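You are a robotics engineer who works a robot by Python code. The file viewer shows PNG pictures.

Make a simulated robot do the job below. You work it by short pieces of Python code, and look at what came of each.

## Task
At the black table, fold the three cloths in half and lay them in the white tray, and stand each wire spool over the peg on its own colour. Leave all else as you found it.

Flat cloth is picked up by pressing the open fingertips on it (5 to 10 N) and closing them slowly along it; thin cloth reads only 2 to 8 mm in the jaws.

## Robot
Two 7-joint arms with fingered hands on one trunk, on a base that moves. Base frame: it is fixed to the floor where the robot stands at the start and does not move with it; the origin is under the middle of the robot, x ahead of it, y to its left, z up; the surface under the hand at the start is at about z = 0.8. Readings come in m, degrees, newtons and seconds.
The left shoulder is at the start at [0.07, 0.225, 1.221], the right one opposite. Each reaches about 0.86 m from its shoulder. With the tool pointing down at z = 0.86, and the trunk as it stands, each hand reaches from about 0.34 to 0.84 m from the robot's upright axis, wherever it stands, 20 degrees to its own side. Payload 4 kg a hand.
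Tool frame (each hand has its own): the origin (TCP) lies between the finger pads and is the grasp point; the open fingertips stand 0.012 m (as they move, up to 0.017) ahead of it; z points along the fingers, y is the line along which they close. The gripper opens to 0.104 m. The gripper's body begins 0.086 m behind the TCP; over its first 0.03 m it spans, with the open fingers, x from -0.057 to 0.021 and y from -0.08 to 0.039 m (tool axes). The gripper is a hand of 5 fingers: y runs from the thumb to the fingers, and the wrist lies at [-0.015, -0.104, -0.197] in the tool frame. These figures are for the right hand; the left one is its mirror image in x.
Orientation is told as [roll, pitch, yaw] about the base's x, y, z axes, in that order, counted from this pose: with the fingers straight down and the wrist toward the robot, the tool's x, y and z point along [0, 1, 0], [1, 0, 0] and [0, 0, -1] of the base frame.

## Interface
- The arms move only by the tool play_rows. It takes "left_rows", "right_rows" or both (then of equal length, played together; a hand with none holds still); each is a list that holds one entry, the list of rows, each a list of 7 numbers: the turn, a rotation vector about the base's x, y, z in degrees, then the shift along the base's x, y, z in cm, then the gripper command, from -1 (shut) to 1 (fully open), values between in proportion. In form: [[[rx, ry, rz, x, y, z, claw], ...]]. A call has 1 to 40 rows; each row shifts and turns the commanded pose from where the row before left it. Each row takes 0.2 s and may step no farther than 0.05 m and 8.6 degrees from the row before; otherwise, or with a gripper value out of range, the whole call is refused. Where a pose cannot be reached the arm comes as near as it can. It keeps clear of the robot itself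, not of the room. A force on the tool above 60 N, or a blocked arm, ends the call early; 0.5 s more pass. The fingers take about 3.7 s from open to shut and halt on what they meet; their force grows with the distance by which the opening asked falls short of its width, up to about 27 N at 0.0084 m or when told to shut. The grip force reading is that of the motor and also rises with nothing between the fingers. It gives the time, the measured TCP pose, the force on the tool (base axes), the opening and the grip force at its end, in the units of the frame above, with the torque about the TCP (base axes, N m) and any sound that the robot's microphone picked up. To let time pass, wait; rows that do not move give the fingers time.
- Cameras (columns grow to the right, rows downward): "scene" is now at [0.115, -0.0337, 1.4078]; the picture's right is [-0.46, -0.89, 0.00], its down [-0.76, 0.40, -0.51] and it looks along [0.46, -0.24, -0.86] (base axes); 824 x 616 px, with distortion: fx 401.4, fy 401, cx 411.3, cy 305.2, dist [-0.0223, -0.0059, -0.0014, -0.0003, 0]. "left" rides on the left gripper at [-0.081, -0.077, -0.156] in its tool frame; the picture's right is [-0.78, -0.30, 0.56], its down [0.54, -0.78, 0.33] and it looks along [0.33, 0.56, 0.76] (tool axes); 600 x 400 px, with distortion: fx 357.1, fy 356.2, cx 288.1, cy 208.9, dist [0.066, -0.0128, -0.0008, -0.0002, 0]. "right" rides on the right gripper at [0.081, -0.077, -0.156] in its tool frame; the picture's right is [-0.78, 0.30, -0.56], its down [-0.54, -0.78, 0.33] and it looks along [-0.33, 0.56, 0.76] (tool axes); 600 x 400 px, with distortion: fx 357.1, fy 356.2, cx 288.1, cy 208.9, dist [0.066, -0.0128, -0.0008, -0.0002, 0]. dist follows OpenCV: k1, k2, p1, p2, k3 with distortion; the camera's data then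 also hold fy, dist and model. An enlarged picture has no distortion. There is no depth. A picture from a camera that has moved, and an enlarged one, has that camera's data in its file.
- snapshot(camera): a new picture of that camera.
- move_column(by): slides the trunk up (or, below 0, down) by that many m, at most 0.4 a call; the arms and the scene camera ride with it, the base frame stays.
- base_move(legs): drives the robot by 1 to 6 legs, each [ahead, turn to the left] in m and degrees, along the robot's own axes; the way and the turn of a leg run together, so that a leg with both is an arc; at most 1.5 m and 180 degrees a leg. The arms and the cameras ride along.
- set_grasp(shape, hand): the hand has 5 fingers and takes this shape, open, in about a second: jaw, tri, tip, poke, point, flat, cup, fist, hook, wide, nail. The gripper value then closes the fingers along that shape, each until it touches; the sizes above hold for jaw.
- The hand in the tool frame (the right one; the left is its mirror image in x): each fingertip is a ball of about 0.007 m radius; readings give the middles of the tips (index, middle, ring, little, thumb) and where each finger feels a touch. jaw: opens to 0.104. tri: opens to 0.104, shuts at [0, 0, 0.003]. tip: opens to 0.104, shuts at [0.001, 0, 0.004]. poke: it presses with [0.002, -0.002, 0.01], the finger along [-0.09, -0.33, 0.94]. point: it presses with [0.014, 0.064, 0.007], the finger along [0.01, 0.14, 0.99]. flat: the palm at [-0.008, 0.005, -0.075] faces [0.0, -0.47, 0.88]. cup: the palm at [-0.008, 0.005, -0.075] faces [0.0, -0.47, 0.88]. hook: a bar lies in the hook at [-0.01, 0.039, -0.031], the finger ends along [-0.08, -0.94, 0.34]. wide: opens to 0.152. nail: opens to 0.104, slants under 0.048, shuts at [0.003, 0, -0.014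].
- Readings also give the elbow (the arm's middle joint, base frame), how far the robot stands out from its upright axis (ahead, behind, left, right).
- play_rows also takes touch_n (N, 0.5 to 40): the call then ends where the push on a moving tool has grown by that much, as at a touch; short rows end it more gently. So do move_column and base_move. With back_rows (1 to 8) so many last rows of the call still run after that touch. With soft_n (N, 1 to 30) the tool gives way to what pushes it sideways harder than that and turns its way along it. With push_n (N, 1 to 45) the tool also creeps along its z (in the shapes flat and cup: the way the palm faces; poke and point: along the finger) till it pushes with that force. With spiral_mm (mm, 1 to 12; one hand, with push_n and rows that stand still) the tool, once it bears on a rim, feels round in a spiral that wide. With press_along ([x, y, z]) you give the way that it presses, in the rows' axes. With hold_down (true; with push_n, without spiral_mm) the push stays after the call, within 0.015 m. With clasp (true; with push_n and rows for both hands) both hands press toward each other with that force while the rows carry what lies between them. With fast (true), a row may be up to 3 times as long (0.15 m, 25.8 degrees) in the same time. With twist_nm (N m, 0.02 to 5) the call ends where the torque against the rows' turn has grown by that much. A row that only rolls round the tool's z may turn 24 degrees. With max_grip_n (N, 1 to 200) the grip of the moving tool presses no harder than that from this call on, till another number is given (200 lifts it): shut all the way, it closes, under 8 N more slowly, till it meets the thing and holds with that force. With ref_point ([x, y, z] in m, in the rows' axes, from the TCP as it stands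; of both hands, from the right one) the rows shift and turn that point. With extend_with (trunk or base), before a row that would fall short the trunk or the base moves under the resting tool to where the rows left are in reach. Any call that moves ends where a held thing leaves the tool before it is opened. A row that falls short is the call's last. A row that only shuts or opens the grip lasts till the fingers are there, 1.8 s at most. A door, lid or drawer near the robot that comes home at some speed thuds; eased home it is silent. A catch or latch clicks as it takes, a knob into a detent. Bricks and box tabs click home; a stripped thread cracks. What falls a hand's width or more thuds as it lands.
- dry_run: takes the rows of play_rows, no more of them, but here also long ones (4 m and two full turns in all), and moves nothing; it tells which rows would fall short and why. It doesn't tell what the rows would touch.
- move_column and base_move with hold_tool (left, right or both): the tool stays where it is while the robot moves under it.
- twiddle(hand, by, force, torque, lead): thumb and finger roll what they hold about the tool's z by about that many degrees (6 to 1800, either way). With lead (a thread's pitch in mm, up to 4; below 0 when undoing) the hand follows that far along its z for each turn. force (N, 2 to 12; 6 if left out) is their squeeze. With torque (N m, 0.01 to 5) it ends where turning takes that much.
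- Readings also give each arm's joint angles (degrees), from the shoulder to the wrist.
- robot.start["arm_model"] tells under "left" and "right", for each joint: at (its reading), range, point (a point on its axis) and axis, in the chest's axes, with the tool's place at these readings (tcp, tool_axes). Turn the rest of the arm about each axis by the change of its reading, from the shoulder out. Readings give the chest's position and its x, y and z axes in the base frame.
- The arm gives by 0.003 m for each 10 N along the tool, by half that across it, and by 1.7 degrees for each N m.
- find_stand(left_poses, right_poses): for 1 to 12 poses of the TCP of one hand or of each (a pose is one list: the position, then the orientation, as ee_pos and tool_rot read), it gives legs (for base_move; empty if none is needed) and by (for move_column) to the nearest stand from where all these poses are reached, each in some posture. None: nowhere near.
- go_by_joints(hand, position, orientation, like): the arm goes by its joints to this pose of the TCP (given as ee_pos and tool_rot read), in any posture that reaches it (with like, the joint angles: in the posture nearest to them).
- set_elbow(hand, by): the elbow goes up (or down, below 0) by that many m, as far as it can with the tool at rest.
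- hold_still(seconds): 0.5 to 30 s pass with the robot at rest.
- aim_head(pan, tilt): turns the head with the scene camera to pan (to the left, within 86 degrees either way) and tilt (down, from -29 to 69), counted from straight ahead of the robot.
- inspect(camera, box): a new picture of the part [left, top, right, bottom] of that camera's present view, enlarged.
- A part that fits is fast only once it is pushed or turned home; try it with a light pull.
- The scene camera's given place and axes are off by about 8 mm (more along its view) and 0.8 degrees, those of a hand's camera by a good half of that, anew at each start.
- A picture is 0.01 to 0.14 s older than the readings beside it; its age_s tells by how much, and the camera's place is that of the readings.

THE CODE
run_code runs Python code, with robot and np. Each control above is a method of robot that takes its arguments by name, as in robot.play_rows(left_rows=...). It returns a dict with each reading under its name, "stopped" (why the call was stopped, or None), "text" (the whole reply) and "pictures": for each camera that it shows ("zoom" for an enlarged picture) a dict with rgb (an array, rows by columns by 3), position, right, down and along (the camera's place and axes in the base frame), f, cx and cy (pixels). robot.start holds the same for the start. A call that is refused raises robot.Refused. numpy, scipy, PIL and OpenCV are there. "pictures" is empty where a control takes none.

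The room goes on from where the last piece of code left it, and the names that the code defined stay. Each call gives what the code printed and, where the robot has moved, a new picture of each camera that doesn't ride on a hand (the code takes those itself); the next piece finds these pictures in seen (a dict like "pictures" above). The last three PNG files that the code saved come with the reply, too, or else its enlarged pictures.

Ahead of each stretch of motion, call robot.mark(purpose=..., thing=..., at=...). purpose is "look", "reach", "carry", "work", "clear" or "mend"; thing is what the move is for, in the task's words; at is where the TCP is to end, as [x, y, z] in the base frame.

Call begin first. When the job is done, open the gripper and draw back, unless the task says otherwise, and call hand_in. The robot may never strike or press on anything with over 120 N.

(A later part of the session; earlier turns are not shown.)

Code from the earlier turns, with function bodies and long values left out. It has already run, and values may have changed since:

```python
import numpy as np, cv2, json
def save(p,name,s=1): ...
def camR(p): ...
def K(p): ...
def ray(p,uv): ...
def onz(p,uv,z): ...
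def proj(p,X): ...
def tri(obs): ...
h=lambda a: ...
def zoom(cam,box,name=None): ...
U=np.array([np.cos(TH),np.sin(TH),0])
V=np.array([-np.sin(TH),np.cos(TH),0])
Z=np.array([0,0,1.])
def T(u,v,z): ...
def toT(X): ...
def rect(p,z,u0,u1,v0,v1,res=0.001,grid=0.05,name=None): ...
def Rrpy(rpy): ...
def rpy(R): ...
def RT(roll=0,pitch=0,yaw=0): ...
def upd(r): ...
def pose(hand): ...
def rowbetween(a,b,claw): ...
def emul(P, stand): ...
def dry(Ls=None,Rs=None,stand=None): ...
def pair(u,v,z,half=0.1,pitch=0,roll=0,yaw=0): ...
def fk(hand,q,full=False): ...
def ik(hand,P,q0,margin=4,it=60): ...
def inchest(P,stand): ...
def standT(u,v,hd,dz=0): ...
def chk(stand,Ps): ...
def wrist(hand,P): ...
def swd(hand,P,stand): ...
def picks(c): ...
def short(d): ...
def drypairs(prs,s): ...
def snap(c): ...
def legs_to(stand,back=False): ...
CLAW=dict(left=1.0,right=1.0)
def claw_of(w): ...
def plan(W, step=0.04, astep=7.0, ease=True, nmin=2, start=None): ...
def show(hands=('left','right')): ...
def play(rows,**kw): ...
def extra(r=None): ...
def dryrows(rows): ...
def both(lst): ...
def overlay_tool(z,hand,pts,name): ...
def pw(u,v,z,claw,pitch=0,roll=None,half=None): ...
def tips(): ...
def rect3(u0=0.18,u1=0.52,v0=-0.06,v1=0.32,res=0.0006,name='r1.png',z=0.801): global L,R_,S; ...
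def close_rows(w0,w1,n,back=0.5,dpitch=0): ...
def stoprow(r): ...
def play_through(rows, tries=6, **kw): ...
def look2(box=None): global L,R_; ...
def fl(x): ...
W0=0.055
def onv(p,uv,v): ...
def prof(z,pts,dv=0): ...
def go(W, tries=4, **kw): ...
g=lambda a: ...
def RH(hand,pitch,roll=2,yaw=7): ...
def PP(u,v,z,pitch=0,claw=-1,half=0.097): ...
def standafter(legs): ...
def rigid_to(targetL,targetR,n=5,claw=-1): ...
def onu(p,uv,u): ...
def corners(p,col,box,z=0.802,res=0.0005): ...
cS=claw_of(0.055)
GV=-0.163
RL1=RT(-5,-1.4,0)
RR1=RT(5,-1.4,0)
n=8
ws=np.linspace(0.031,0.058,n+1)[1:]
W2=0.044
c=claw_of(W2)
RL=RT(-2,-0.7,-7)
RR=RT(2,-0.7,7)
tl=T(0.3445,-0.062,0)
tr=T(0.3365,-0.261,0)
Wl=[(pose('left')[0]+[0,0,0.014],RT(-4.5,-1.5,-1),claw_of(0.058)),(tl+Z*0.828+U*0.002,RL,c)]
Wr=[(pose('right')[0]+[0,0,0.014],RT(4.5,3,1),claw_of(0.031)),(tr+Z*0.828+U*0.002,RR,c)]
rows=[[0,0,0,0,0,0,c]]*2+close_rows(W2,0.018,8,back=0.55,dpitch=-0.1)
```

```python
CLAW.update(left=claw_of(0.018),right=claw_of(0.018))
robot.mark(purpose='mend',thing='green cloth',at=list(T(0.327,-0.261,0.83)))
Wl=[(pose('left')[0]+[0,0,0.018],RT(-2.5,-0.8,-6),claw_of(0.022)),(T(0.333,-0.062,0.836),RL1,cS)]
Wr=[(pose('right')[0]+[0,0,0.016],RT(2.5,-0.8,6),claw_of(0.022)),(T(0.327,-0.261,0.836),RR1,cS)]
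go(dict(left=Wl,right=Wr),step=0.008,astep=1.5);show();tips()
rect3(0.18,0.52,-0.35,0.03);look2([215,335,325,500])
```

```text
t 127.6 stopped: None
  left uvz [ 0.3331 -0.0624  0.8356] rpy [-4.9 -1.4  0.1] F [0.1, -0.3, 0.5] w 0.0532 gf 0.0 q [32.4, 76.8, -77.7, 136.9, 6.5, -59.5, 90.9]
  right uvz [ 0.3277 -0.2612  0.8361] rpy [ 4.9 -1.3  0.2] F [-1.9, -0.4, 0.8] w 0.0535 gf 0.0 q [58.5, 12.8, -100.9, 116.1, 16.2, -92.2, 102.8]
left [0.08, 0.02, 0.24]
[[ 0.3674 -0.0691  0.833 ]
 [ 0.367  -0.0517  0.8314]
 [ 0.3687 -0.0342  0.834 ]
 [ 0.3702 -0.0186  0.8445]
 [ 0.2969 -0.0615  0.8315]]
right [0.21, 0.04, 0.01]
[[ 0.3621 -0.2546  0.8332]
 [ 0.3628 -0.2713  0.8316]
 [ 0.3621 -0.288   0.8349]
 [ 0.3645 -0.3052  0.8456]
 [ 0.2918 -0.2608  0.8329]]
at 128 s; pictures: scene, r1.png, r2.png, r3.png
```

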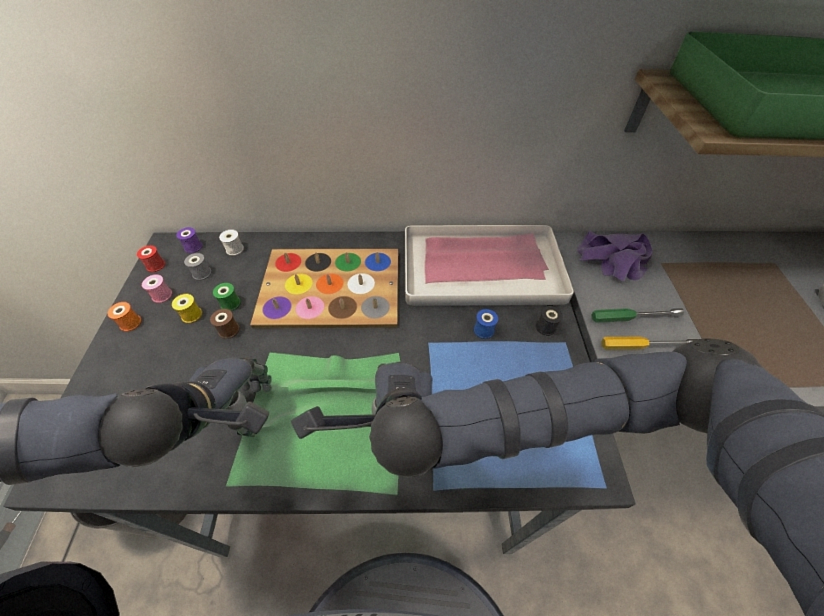

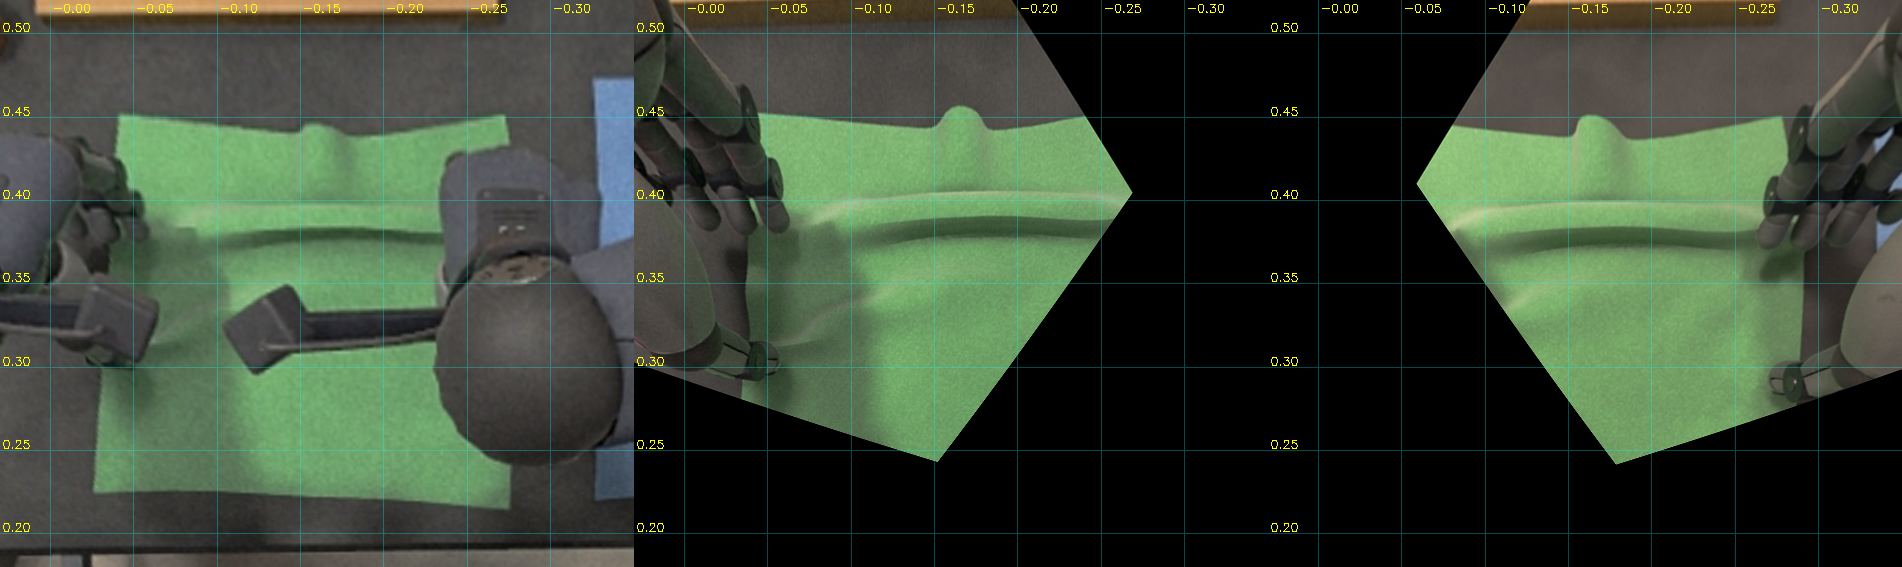

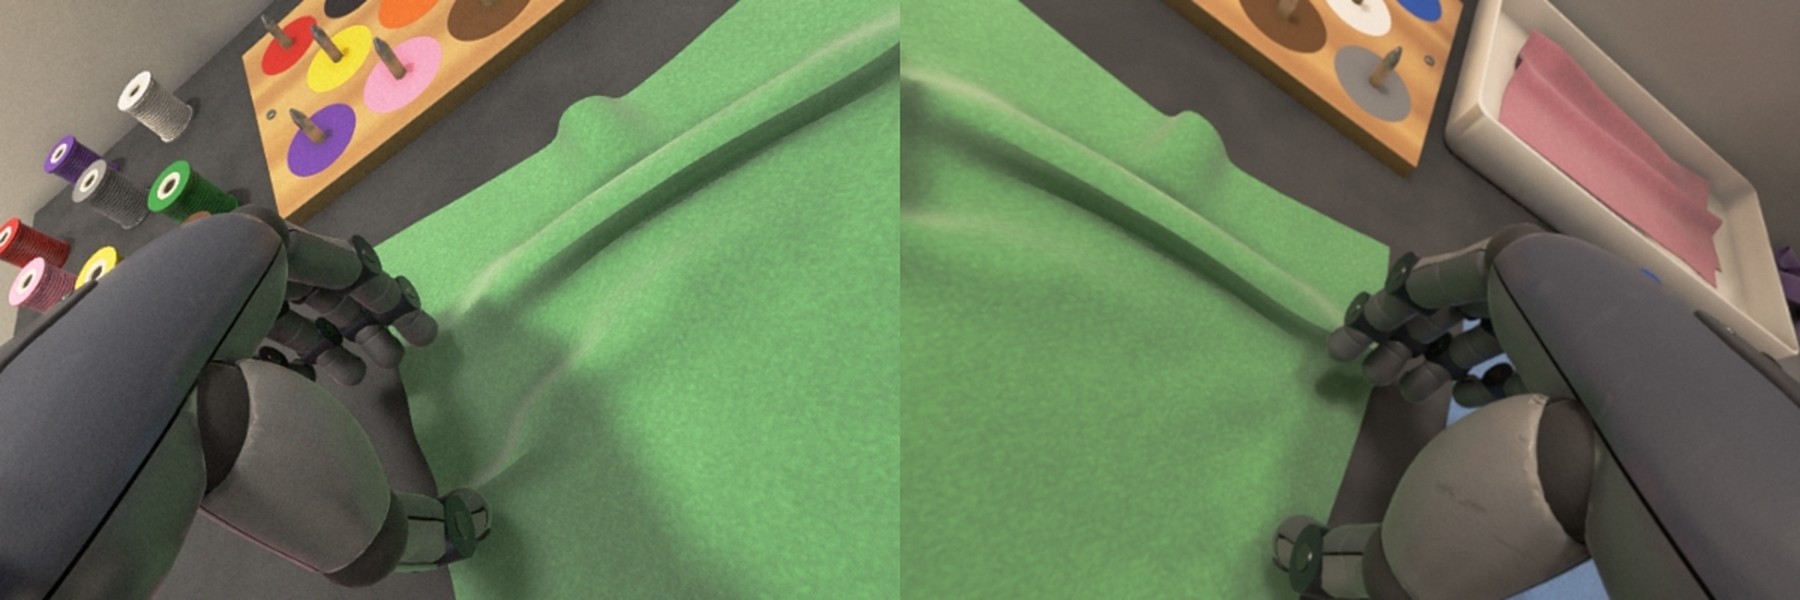

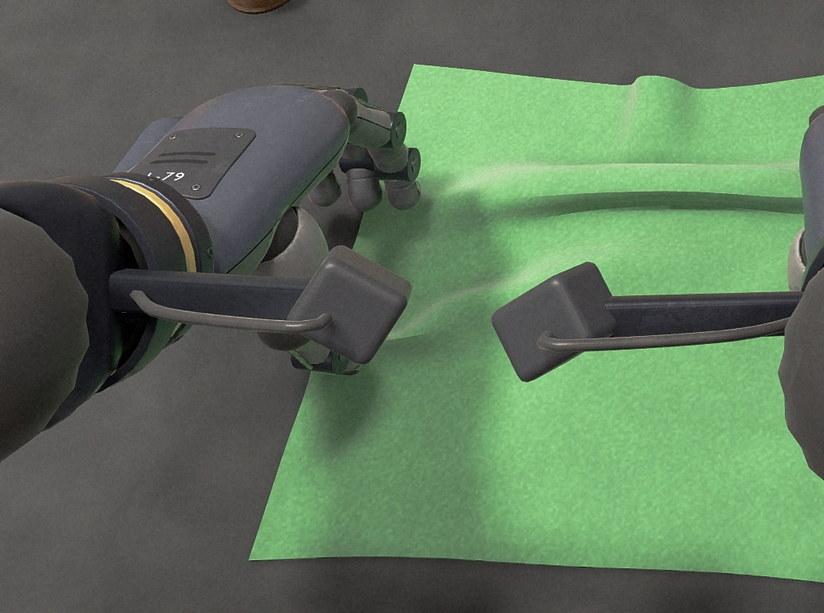

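```python
cl=claw_of(0.036)
robot.mark(purpose='work',thing='green cloth',at=list(T(0.311,-0.261,0.812)))
go(dict(left=[(T(0.3305,-0.062,0.8165),RL1,cl)],right=[(T(0.3272,-0.261,0.8165),RR1,cS)]),step=0.005);show();tips()
rl=[[0,0,0,0,0,0,cl]]*3+[[0,0,0,0,0,0,cl]]*5+close_rows(0.036,0.0195,5,back=0.55,dpitch=-0.1)
rr=[[0,0,0,0,0,0,cS]]*3+close_rows(W0,0.022,10,back=0.5,dpitch=-0.2)
r=play_through(dict(left=rl,right=rr),push_n=5.5);show();tips()
rect3(0.18,0.52,-0.35,0.03);look2([215,335,425,510])
```

```text
t 129.3 stopped: None
  left uvz [ 0.3303 -0.0615  0.8165] rpy [-4.9 -1.4  0.1] F [-0.6, -1.2, 0.4] w 0.0347 gf 0.0 q [30.3, 75.4, -78.7, 134.5, 3.1, -58.2, 92.5]
  right uvz [ 0.3269 -0.2607  0.8165] rpy [ 4.8 -1.3 -0.2] F [0.3, -0.1, 1.8] w 0.0536 gf 0.1 q [57.4, 12.4, -102.9, 113.8, 14.4, -90.4, 104.2]
left [0.14, 0.01, 0.47]
[[ 0.3532 -0.0676  0.8131]
 [ 0.3552 -0.0504  0.8119]
 [ 0.3532 -0.034   0.8147]
 [ 0.355  -0.0172  0.8254]
 [ 0.3083 -0.0621  0.814 ]]
right [0.2, 0.24, 0.14]
[[ 0.3613 -0.2543  0.8136]
 [ 0.3618 -0.2711  0.812 ]
 [ 0.3611 -0.2877  0.8153]
 [ 0.3633 -0.305   0.8261]
 [ 0.2909 -0.26    0.8133]]
stop stopped in row 12 (right hand): the held 0.0182 0.0241
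t 132.9 stopped: None
  left uvz [ 0.3256 -0.0627  0.8116] rpy [-4.9 -1.8 -0. ] F [0.4, 0.1, 5.2] w 0.0174 gf 0.0 q [28.8, 75.0, -78.9, 134.3, 0.6, -58.3, 93.7]
  right uvz [ 0.3163 -0.2597  0.8126] rpy [ 5.4 -2.1 -0.2] F [3.0, -0.2, 5.0] w 0.0226 gf 0.1 q [55.8, 12.4, -103.8, 114.7, 11.7, -91.3, 105.3]
left [0.18, -0.09, 0.29]
[[ 0.3406 -0.0693  0.8084]
 [ 0.3387 -0.0516  0.8089]
 [ 0.3424 -0.0358  0.8098]
 [ 0.3446 -0.0202  0.8212]
 [ 0.3153 -0.0642  0.8102]]
right [0.2, -0.08, 0.02]
[[ 0.3341 -0.2535  0.8099]
 [ 0.3356 -0.2699  0.8084]
 [ 0.3344 -0.2883  0.8104]
 [ 0.3357 -0.3023  0.8218]
 [ 0.2988 -0.26    0.8085]]
at 133 s; pictures: scene, r1.png, r2.png, r3.png
```

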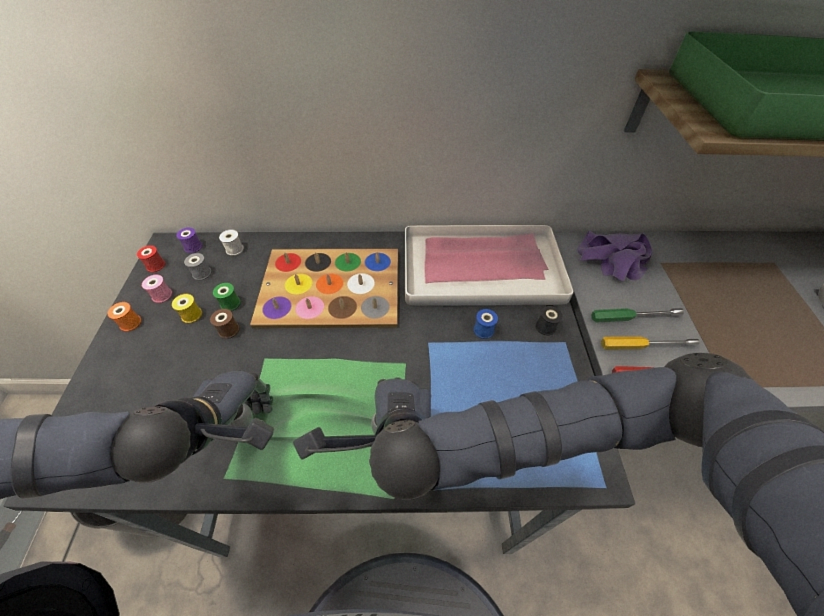

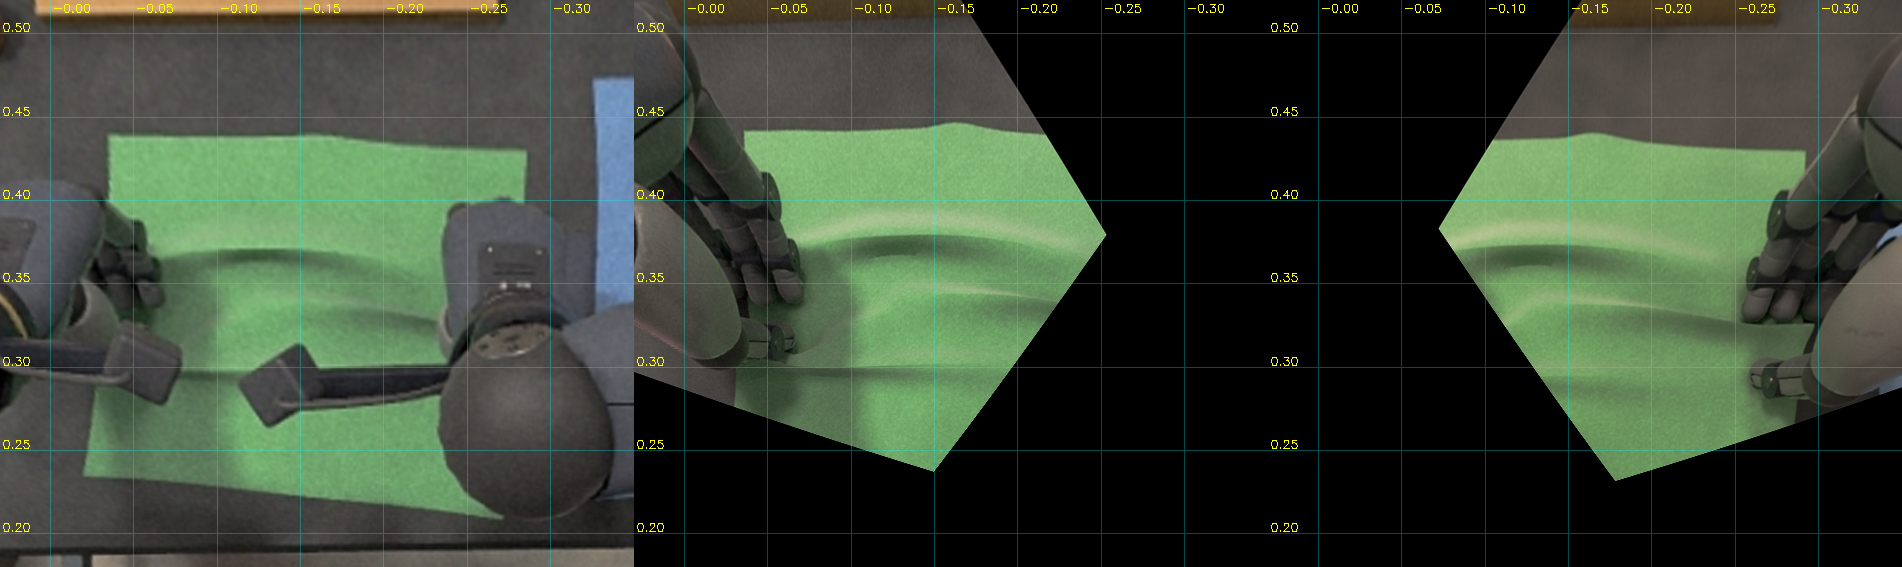

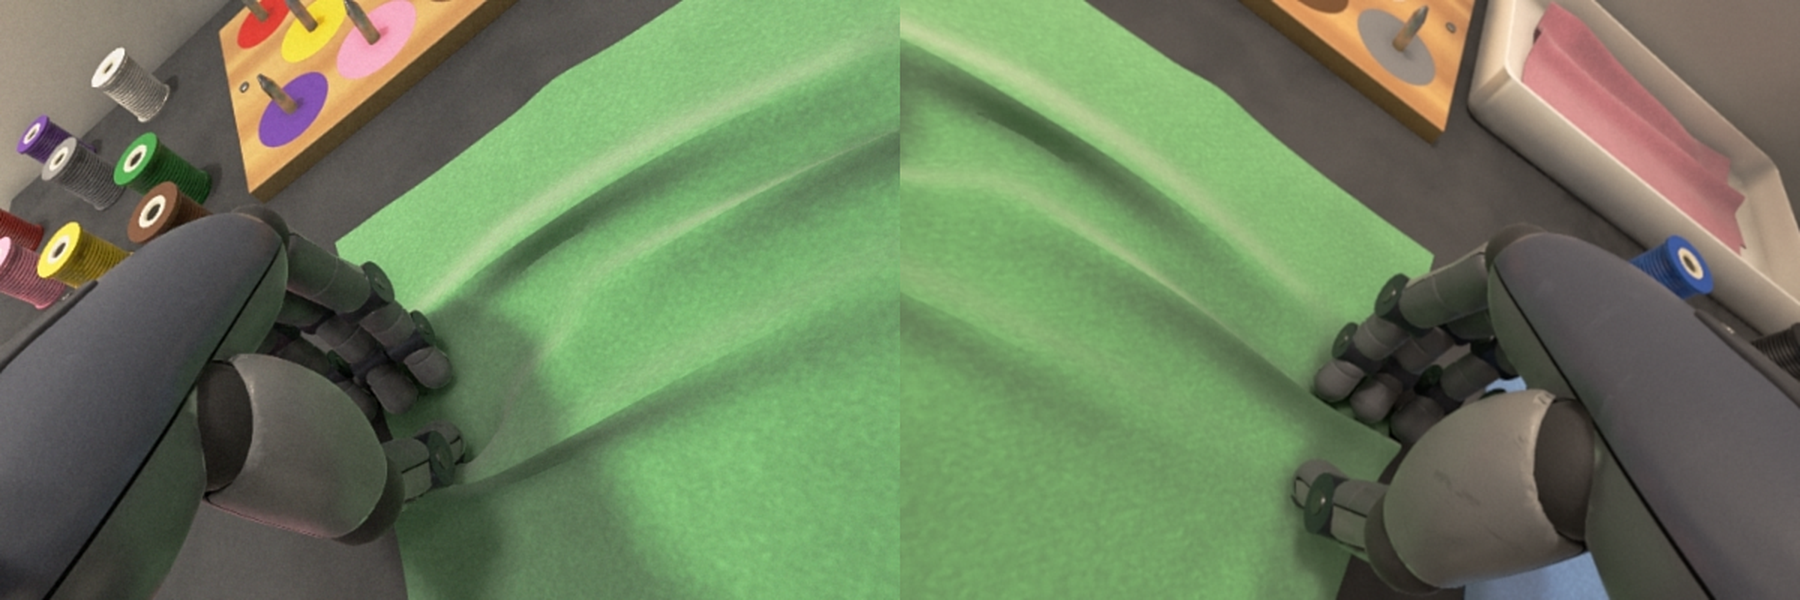

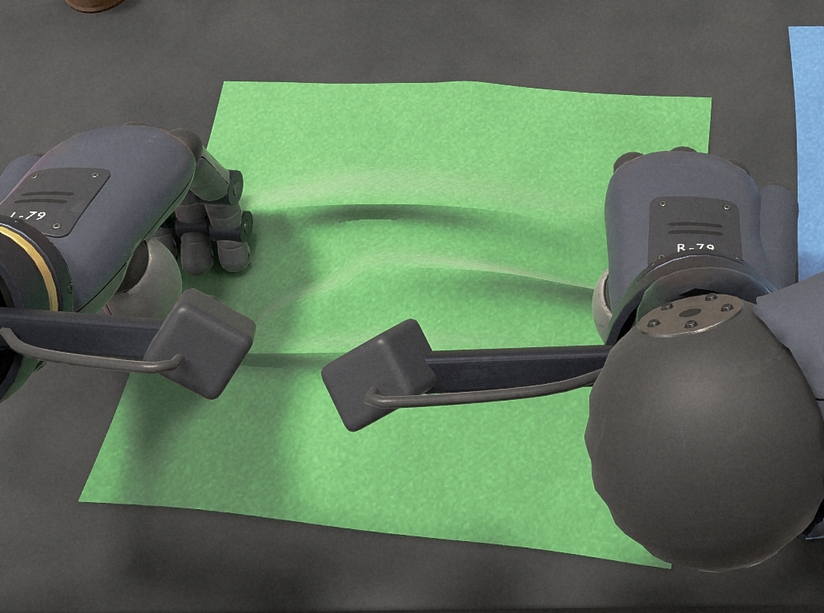

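```python
robot.mark(purpose='work',thing='green cloth',at=list(T(0.309,-0.26,0.812)))
rows=close_rows(0.022,0.0,6,back=0.35)+[[0,0,0,0,0,0,-1]]*2
r=play_through(dict(right=rows),push_n=5,max_grip_n=18);show();tips()
rect3(0.18,0.52,-0.35,0.03);look2([215,345,325,500])
```

```text
t 135.2 stopped: None
  left uvz [ 0.3264 -0.0632  0.8117] rpy [-4.9 -1.8 -0.1] F [2.1, 0.2, 4.6] w 0.0205 gf 5.0 q [28.9, 75.0, -78.9, 134.4, 0.7, -58.4, 93.6]
  right uvz [ 0.3099 -0.2603  0.8119] rpy [ 5.3 -2.3 -0.3] F [3.1, -2.9, 7.3] w 0.01 gf 17.6 q [55.2, 12.4, -104.2, 115.6, 10.8, -92.4, 105.7]
left [0.05, -0.02, 0.16]
[[ 0.3374 -0.0704  0.8105]
 [ 0.3421 -0.0529  0.808 ]
 [ 0.3375 -0.0354  0.8092]
 [ 0.3385 -0.0203  0.8207]
 [ 0.3163 -0.0642  0.8109]]
right [0.33, -0.08, 0.19]
[[ 0.3211 -0.254   0.8103]
 [ 0.3214 -0.2716  0.8087]
 [ 0.3169 -0.2886  0.8099]
 [ 0.3186 -0.3045  0.8199]
 [ 0.3066 -0.2581  0.8107]]
at 135 s; pictures: scene, r1.png, r2.png, r3.png
```

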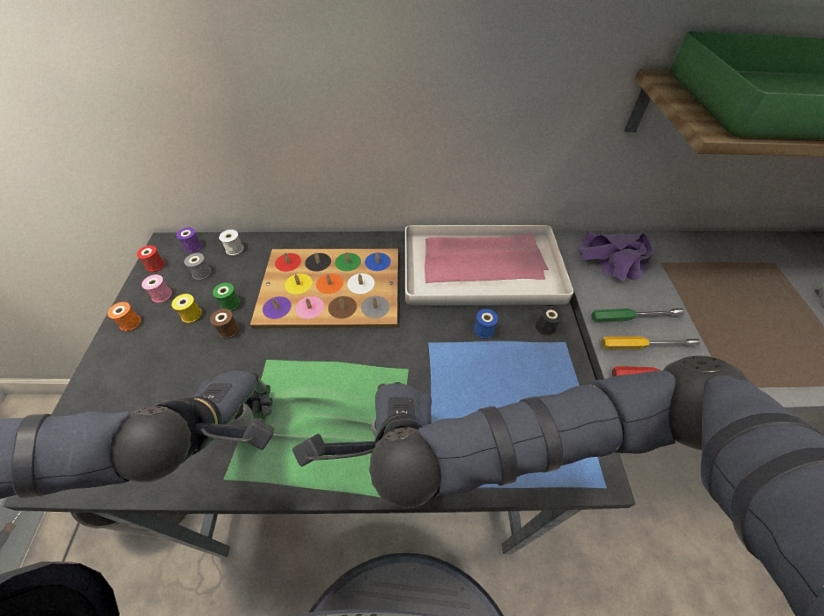

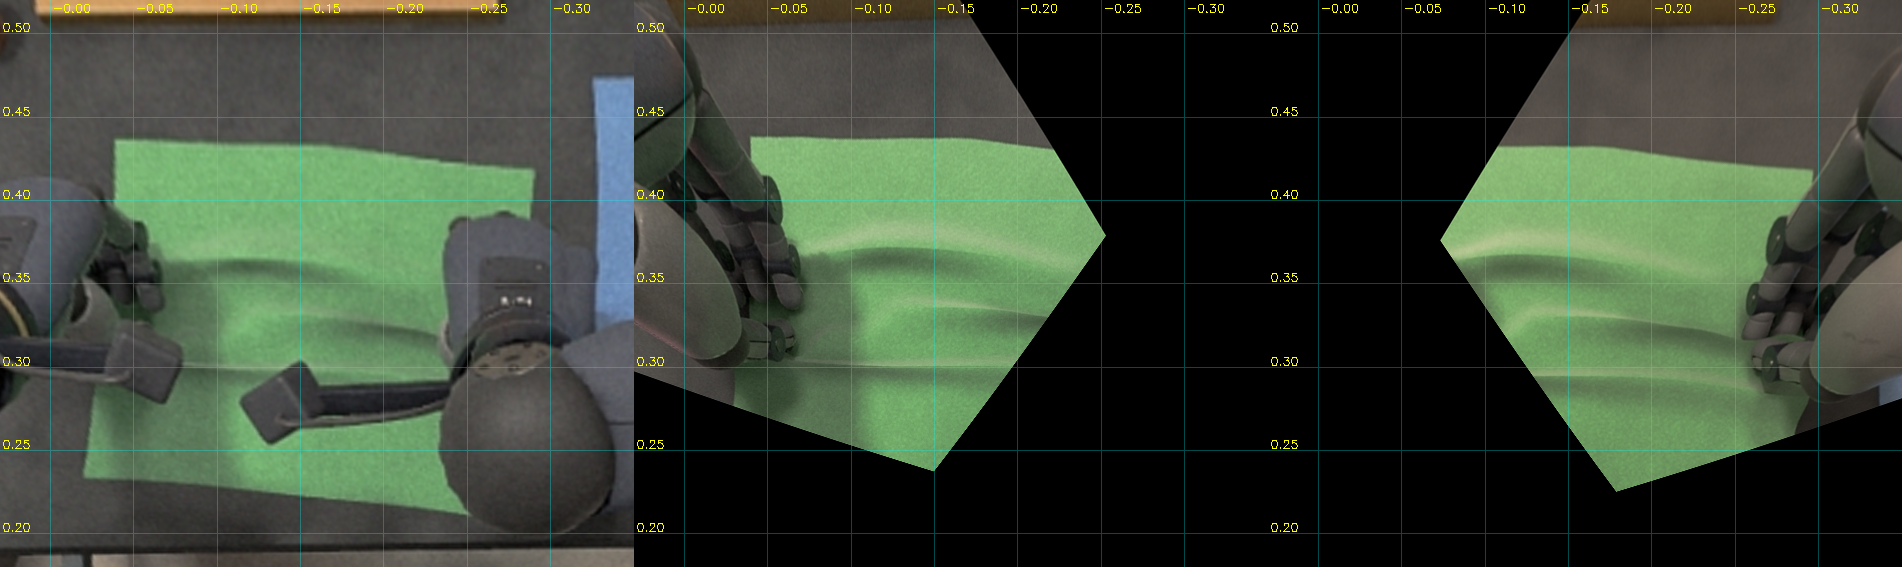

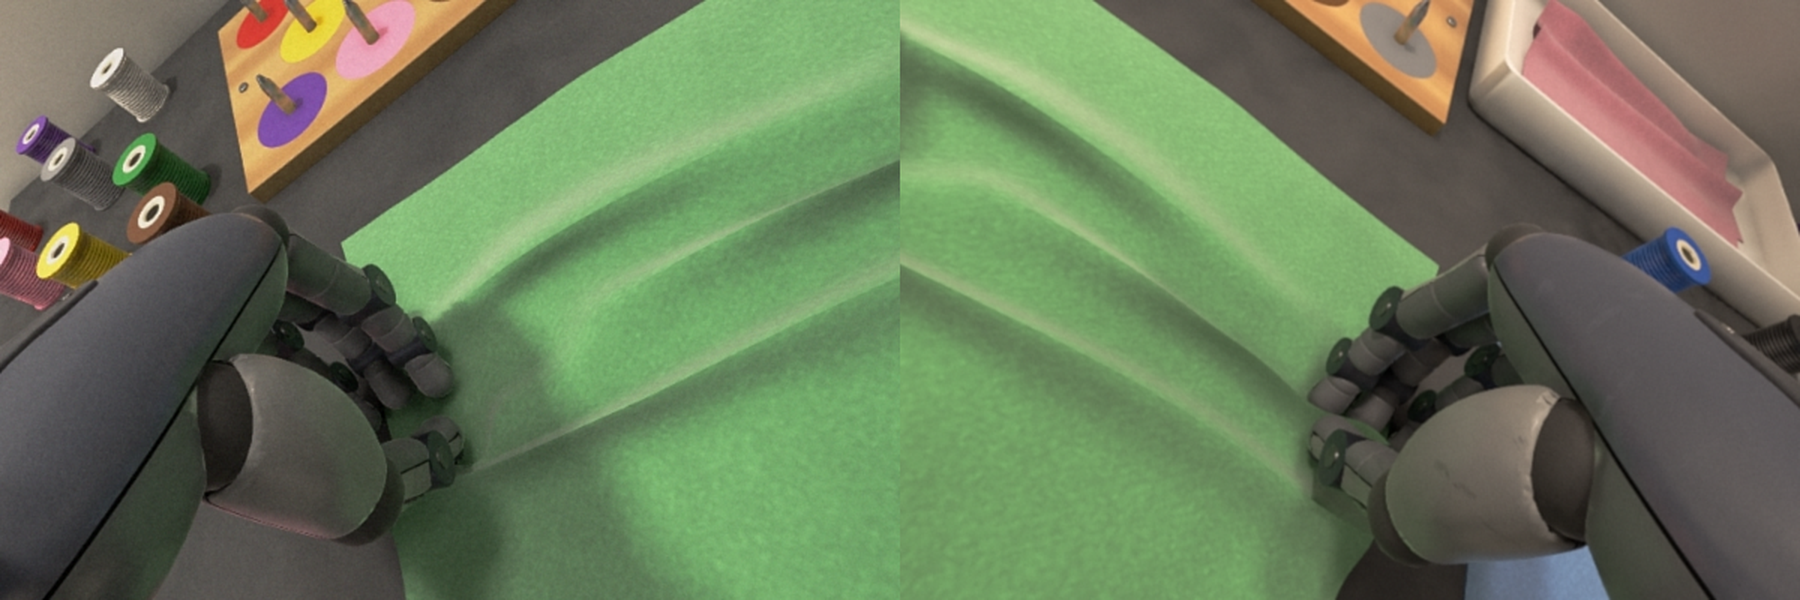

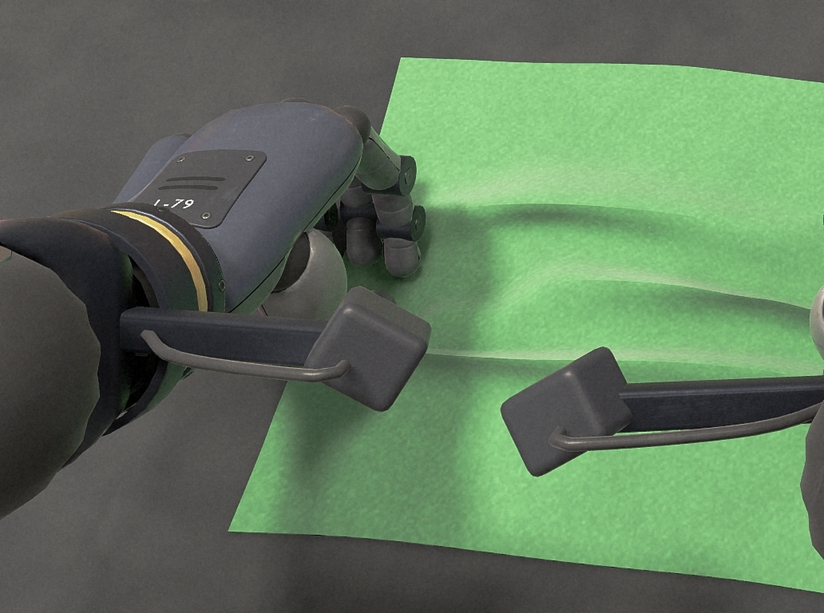

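```python
CLAW['left']=claw_of(0.0195)
robot.mark(purpose='mend',thing='green cloth',at=list(T(0.305,-0.060,0.813)))
c=claw_of(0.066)
go(dict(left=[(pose('left')[0]+[0,0,0.02],RL1,claw_of(0.024)),(T(0.308,-0.060,0.836),RL1,c)]),step=0.005)
go(dict(left=[(T(0.308,-0.060,0.816),RL1,c)]),step=0.008);show(('left',))
n=12;ws=np.linspace(0.066,0.104,n+1)[1:]
rows=[[0,0,0,0,0,0,c]]*2+[fl(list(V*0.4/n)+[0,0,0,claw_of(w)]) for w in ws]+[fl([0,0,0]+list(-U*0.3)+[1])]
r=play_through(dict(left=rows),push_n=5);show();tips()
rect3(0.18,0.52,-0.35,0.03);look2([215,335,325,510])
```

```text
t 139.3 stopped: None
  left uvz [ 0.3086 -0.06    0.8157] rpy [-5.1 -1.4  0.1] F [0.3, -0.3, 1.0] w 0.0662 gf 0.1 q [26.6, 77.1, -78.9, 137.0, -1.4, -58.8, 95.4]
t 143.0 stopped: None
  left uvz [ 0.3064 -0.0614  0.8111] rpy [-5.  -1.2  0.2] F [1.1, -0.2, 4.7] w 0.0989 gf 0.1 q [26.0, 76.5, -79.0, 136.5, -2.0, -58.9, 95.6]
  right uvz [ 0.3096 -0.2606  0.8126] rpy [ 5.3 -2.3 -0.3] F [3.1, -2.1, 9.6] w 0.007 gf 17.2 q [55.3, 12.4, -104.2, 115.7, 10.9, -92.5, 105.7]
left [0.15, 0.03, 0.24]
[[ 0.3666 -0.0669  0.8103]
 [ 0.371  -0.0509  0.8077]
 [ 0.3664 -0.0332  0.8103]
 [ 0.3597 -0.0173  0.8262]
 [ 0.245  -0.0617  0.8075]]
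right [0.24, 0.19, 0.11]
[[ 0.3212 -0.2532  0.8098]
 [ 0.3227 -0.2712  0.8078]
 [ 0.3148 -0.2883  0.8098]
 [ 0.3159 -0.3044  0.8211]
 [ 0.3064 -0.2583  0.8114]]
at 143 s; pictures: scene, r1.png, r2.png, r3.png
```

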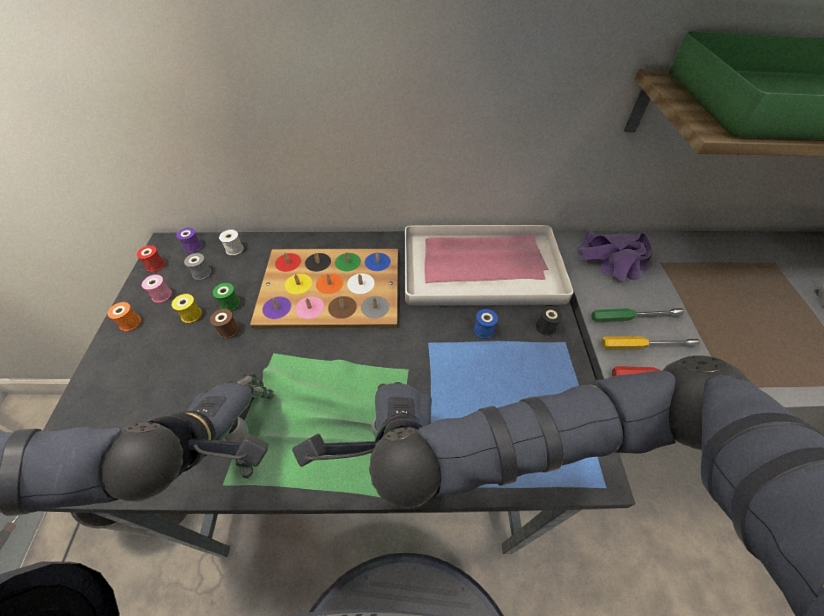

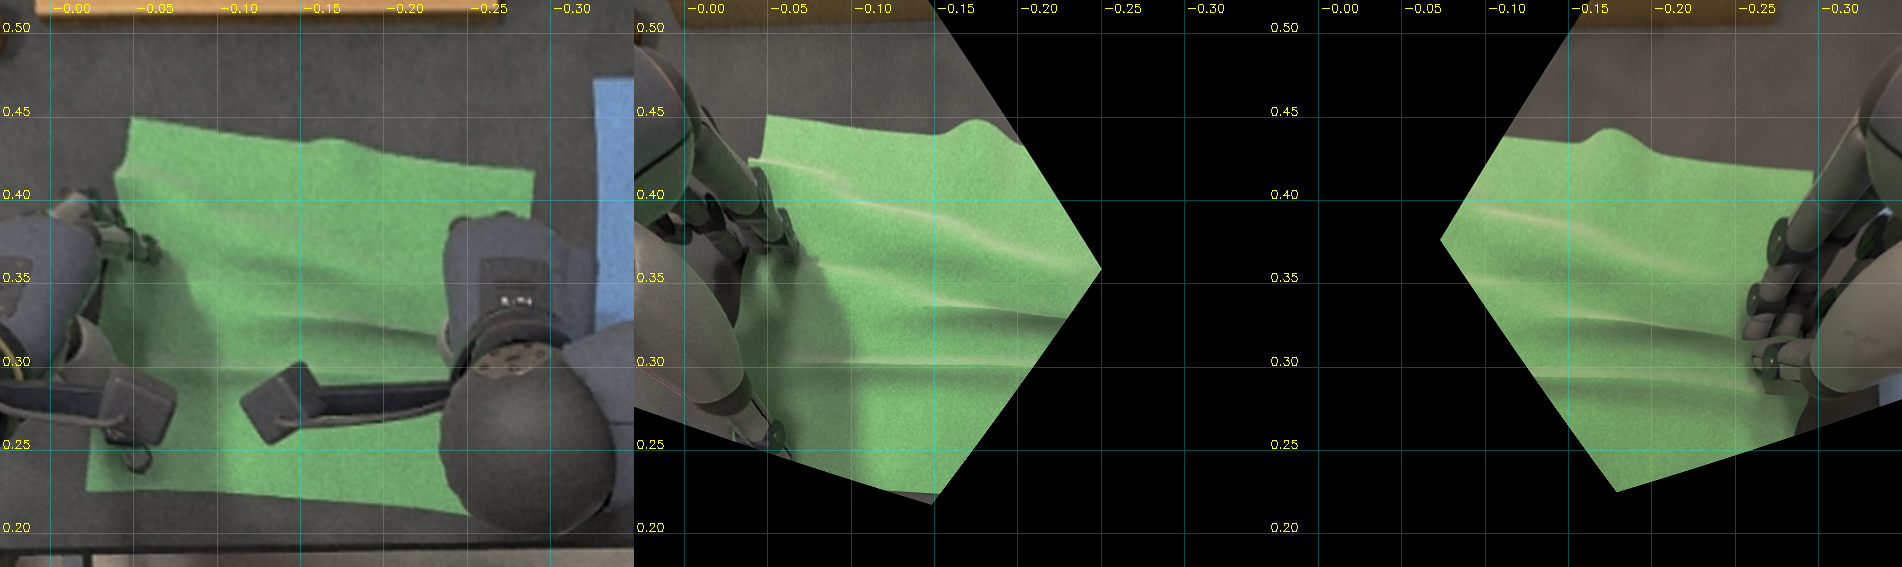

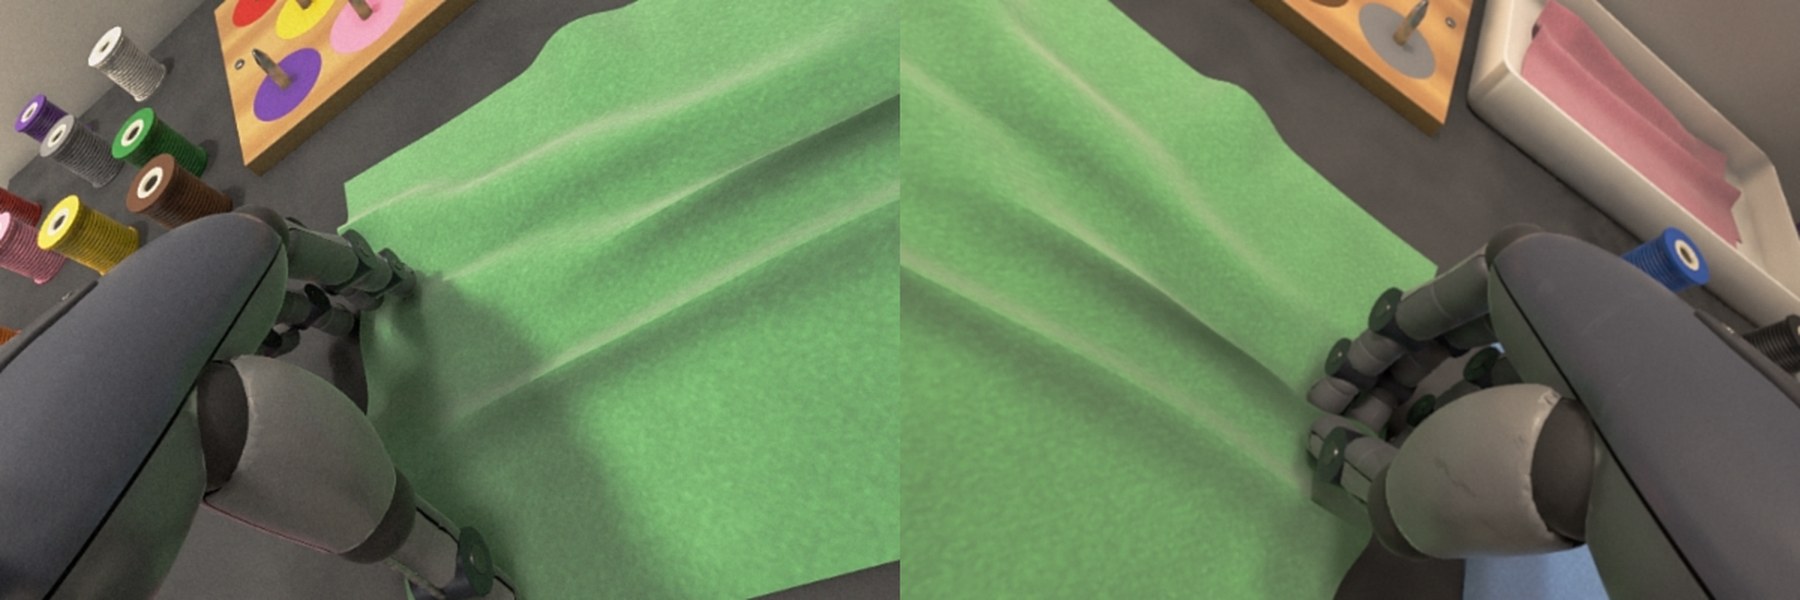

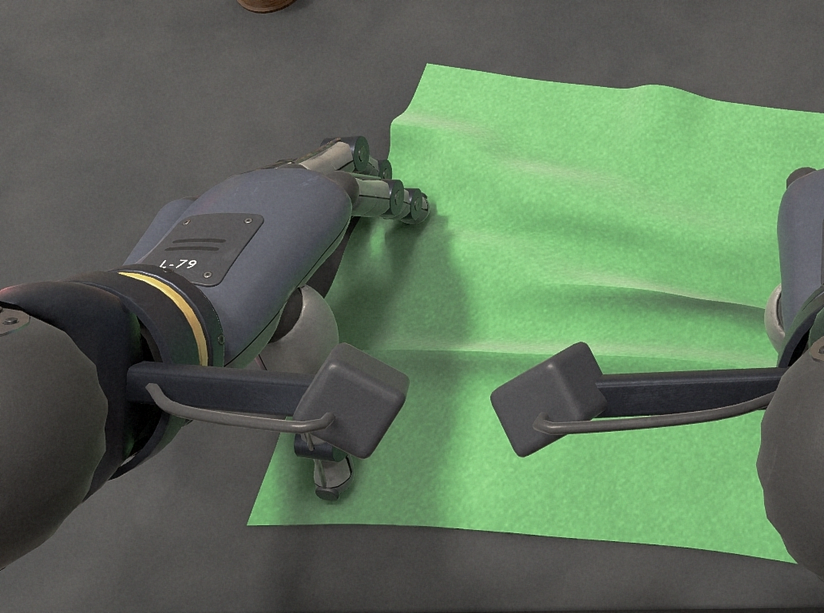

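```python
CLAW['left']=1
robot.mark(purpose='reach',thing='green cloth',at=list(T(0.337,-0.062,0.813)))
RL3=RT(-5,-1.15,0)
go(dict(left=[(pose('left')[0]+[0,0,0.014],RL1,0.96),(T(0.336,-0.062,0.827),RL3,cS)]),step=0.004)
go(dict(left=[(T(0.3372,-0.062,0.8165),RL3,cS)]),step=0.006,ease=False);show(('left',));tips()
robot.mark(purpose='work',thing='green cloth',at=list(T(0.32,-0.062,0.812)))
rows=[[0,0,0,0,0,0,cS]]*3+close_rows(W0,0.022,10,back=0.5,dpitch=-0.2)
r=play_through(dict(left=rows),push_n=5.5);show();tips()
rect3(0.18,0.52,-0.35,0.03);look2([215,335,325,510])
```

```text
t 147.2 stopped: None
  left uvz [ 0.337  -0.0625  0.8167] rpy [-5.  -0.6 -0.3] F [-0.2, -1.2, 0.7] w 0.0547 gf 0.0 q [29.7, 74.9, -76.2, 133.4, 6.1, -57.4, 90.0]
left [0.26, 0.04, 0.42]
[[ 0.3716 -0.0693  0.8135]
 [ 0.3711 -0.0525  0.8121]
 [ 0.3721 -0.0359  0.815 ]
 [ 0.3737 -0.0196  0.8253]
 [ 0.3014 -0.063   0.8139]]
right [0.24, 0.19, 0.11]
[[ 0.3212 -0.2532  0.8098]
 [ 0.3227 -0.2712  0.8078]
 [ 0.3148 -0.2883  0.8098]
 [ 0.3159 -0.3044  0.8211]
 [ 0.3064 -0.2583  0.8114]]
stop stopped in row 13 (left hand): the held  0.0194 0.0065
t 150.5 stopped: stopped in row 13 (left hand): the held thing left the tool; the commanded pose is now the measured one
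  left uvz [ 0.3241 -0.063   0.814 ] rpy [-4.9 -1.7 -0.3] F [2.7, -0.2, 6.4] w 0.0194 gf 0.1 q [27.0, 75.4, -76.7, 134.9, 1.1, -58.2, 92.7]
  right uvz [ 0.3097 -0.2606  0.813 ] rpy [ 5.3 -2.4 -0.2] F [0.6, -2.0, 3.3] w 0.0065 gf 18.0 q [55.3, 12.4, -104.2, 115.8, 10.8, -92.6, 105.6]
left [0.11, 0.1, 0.21]
[[ 0.3449 -0.0699  0.8102]
 [ 0.3432 -0.0522  0.8085]
 [ 0.3436 -0.036   0.8123]
 [ 0.3444 -0.0194  0.8228]
 [ 0.3071 -0.0634  0.811 ]]
right [0.54, 0.23, 0.24]
[[ 0.3213 -0.2533  0.8103]
 [ 0.3208 -0.2704  0.8086]
 [ 0.3149 -0.2884  0.8102]
 [ 0.316  -0.3045  0.8215]
 [ 0.3065 -0.2584  0.8118]]
at 151 s; pictures: scene, r1.png, r2.png, r3.png
```

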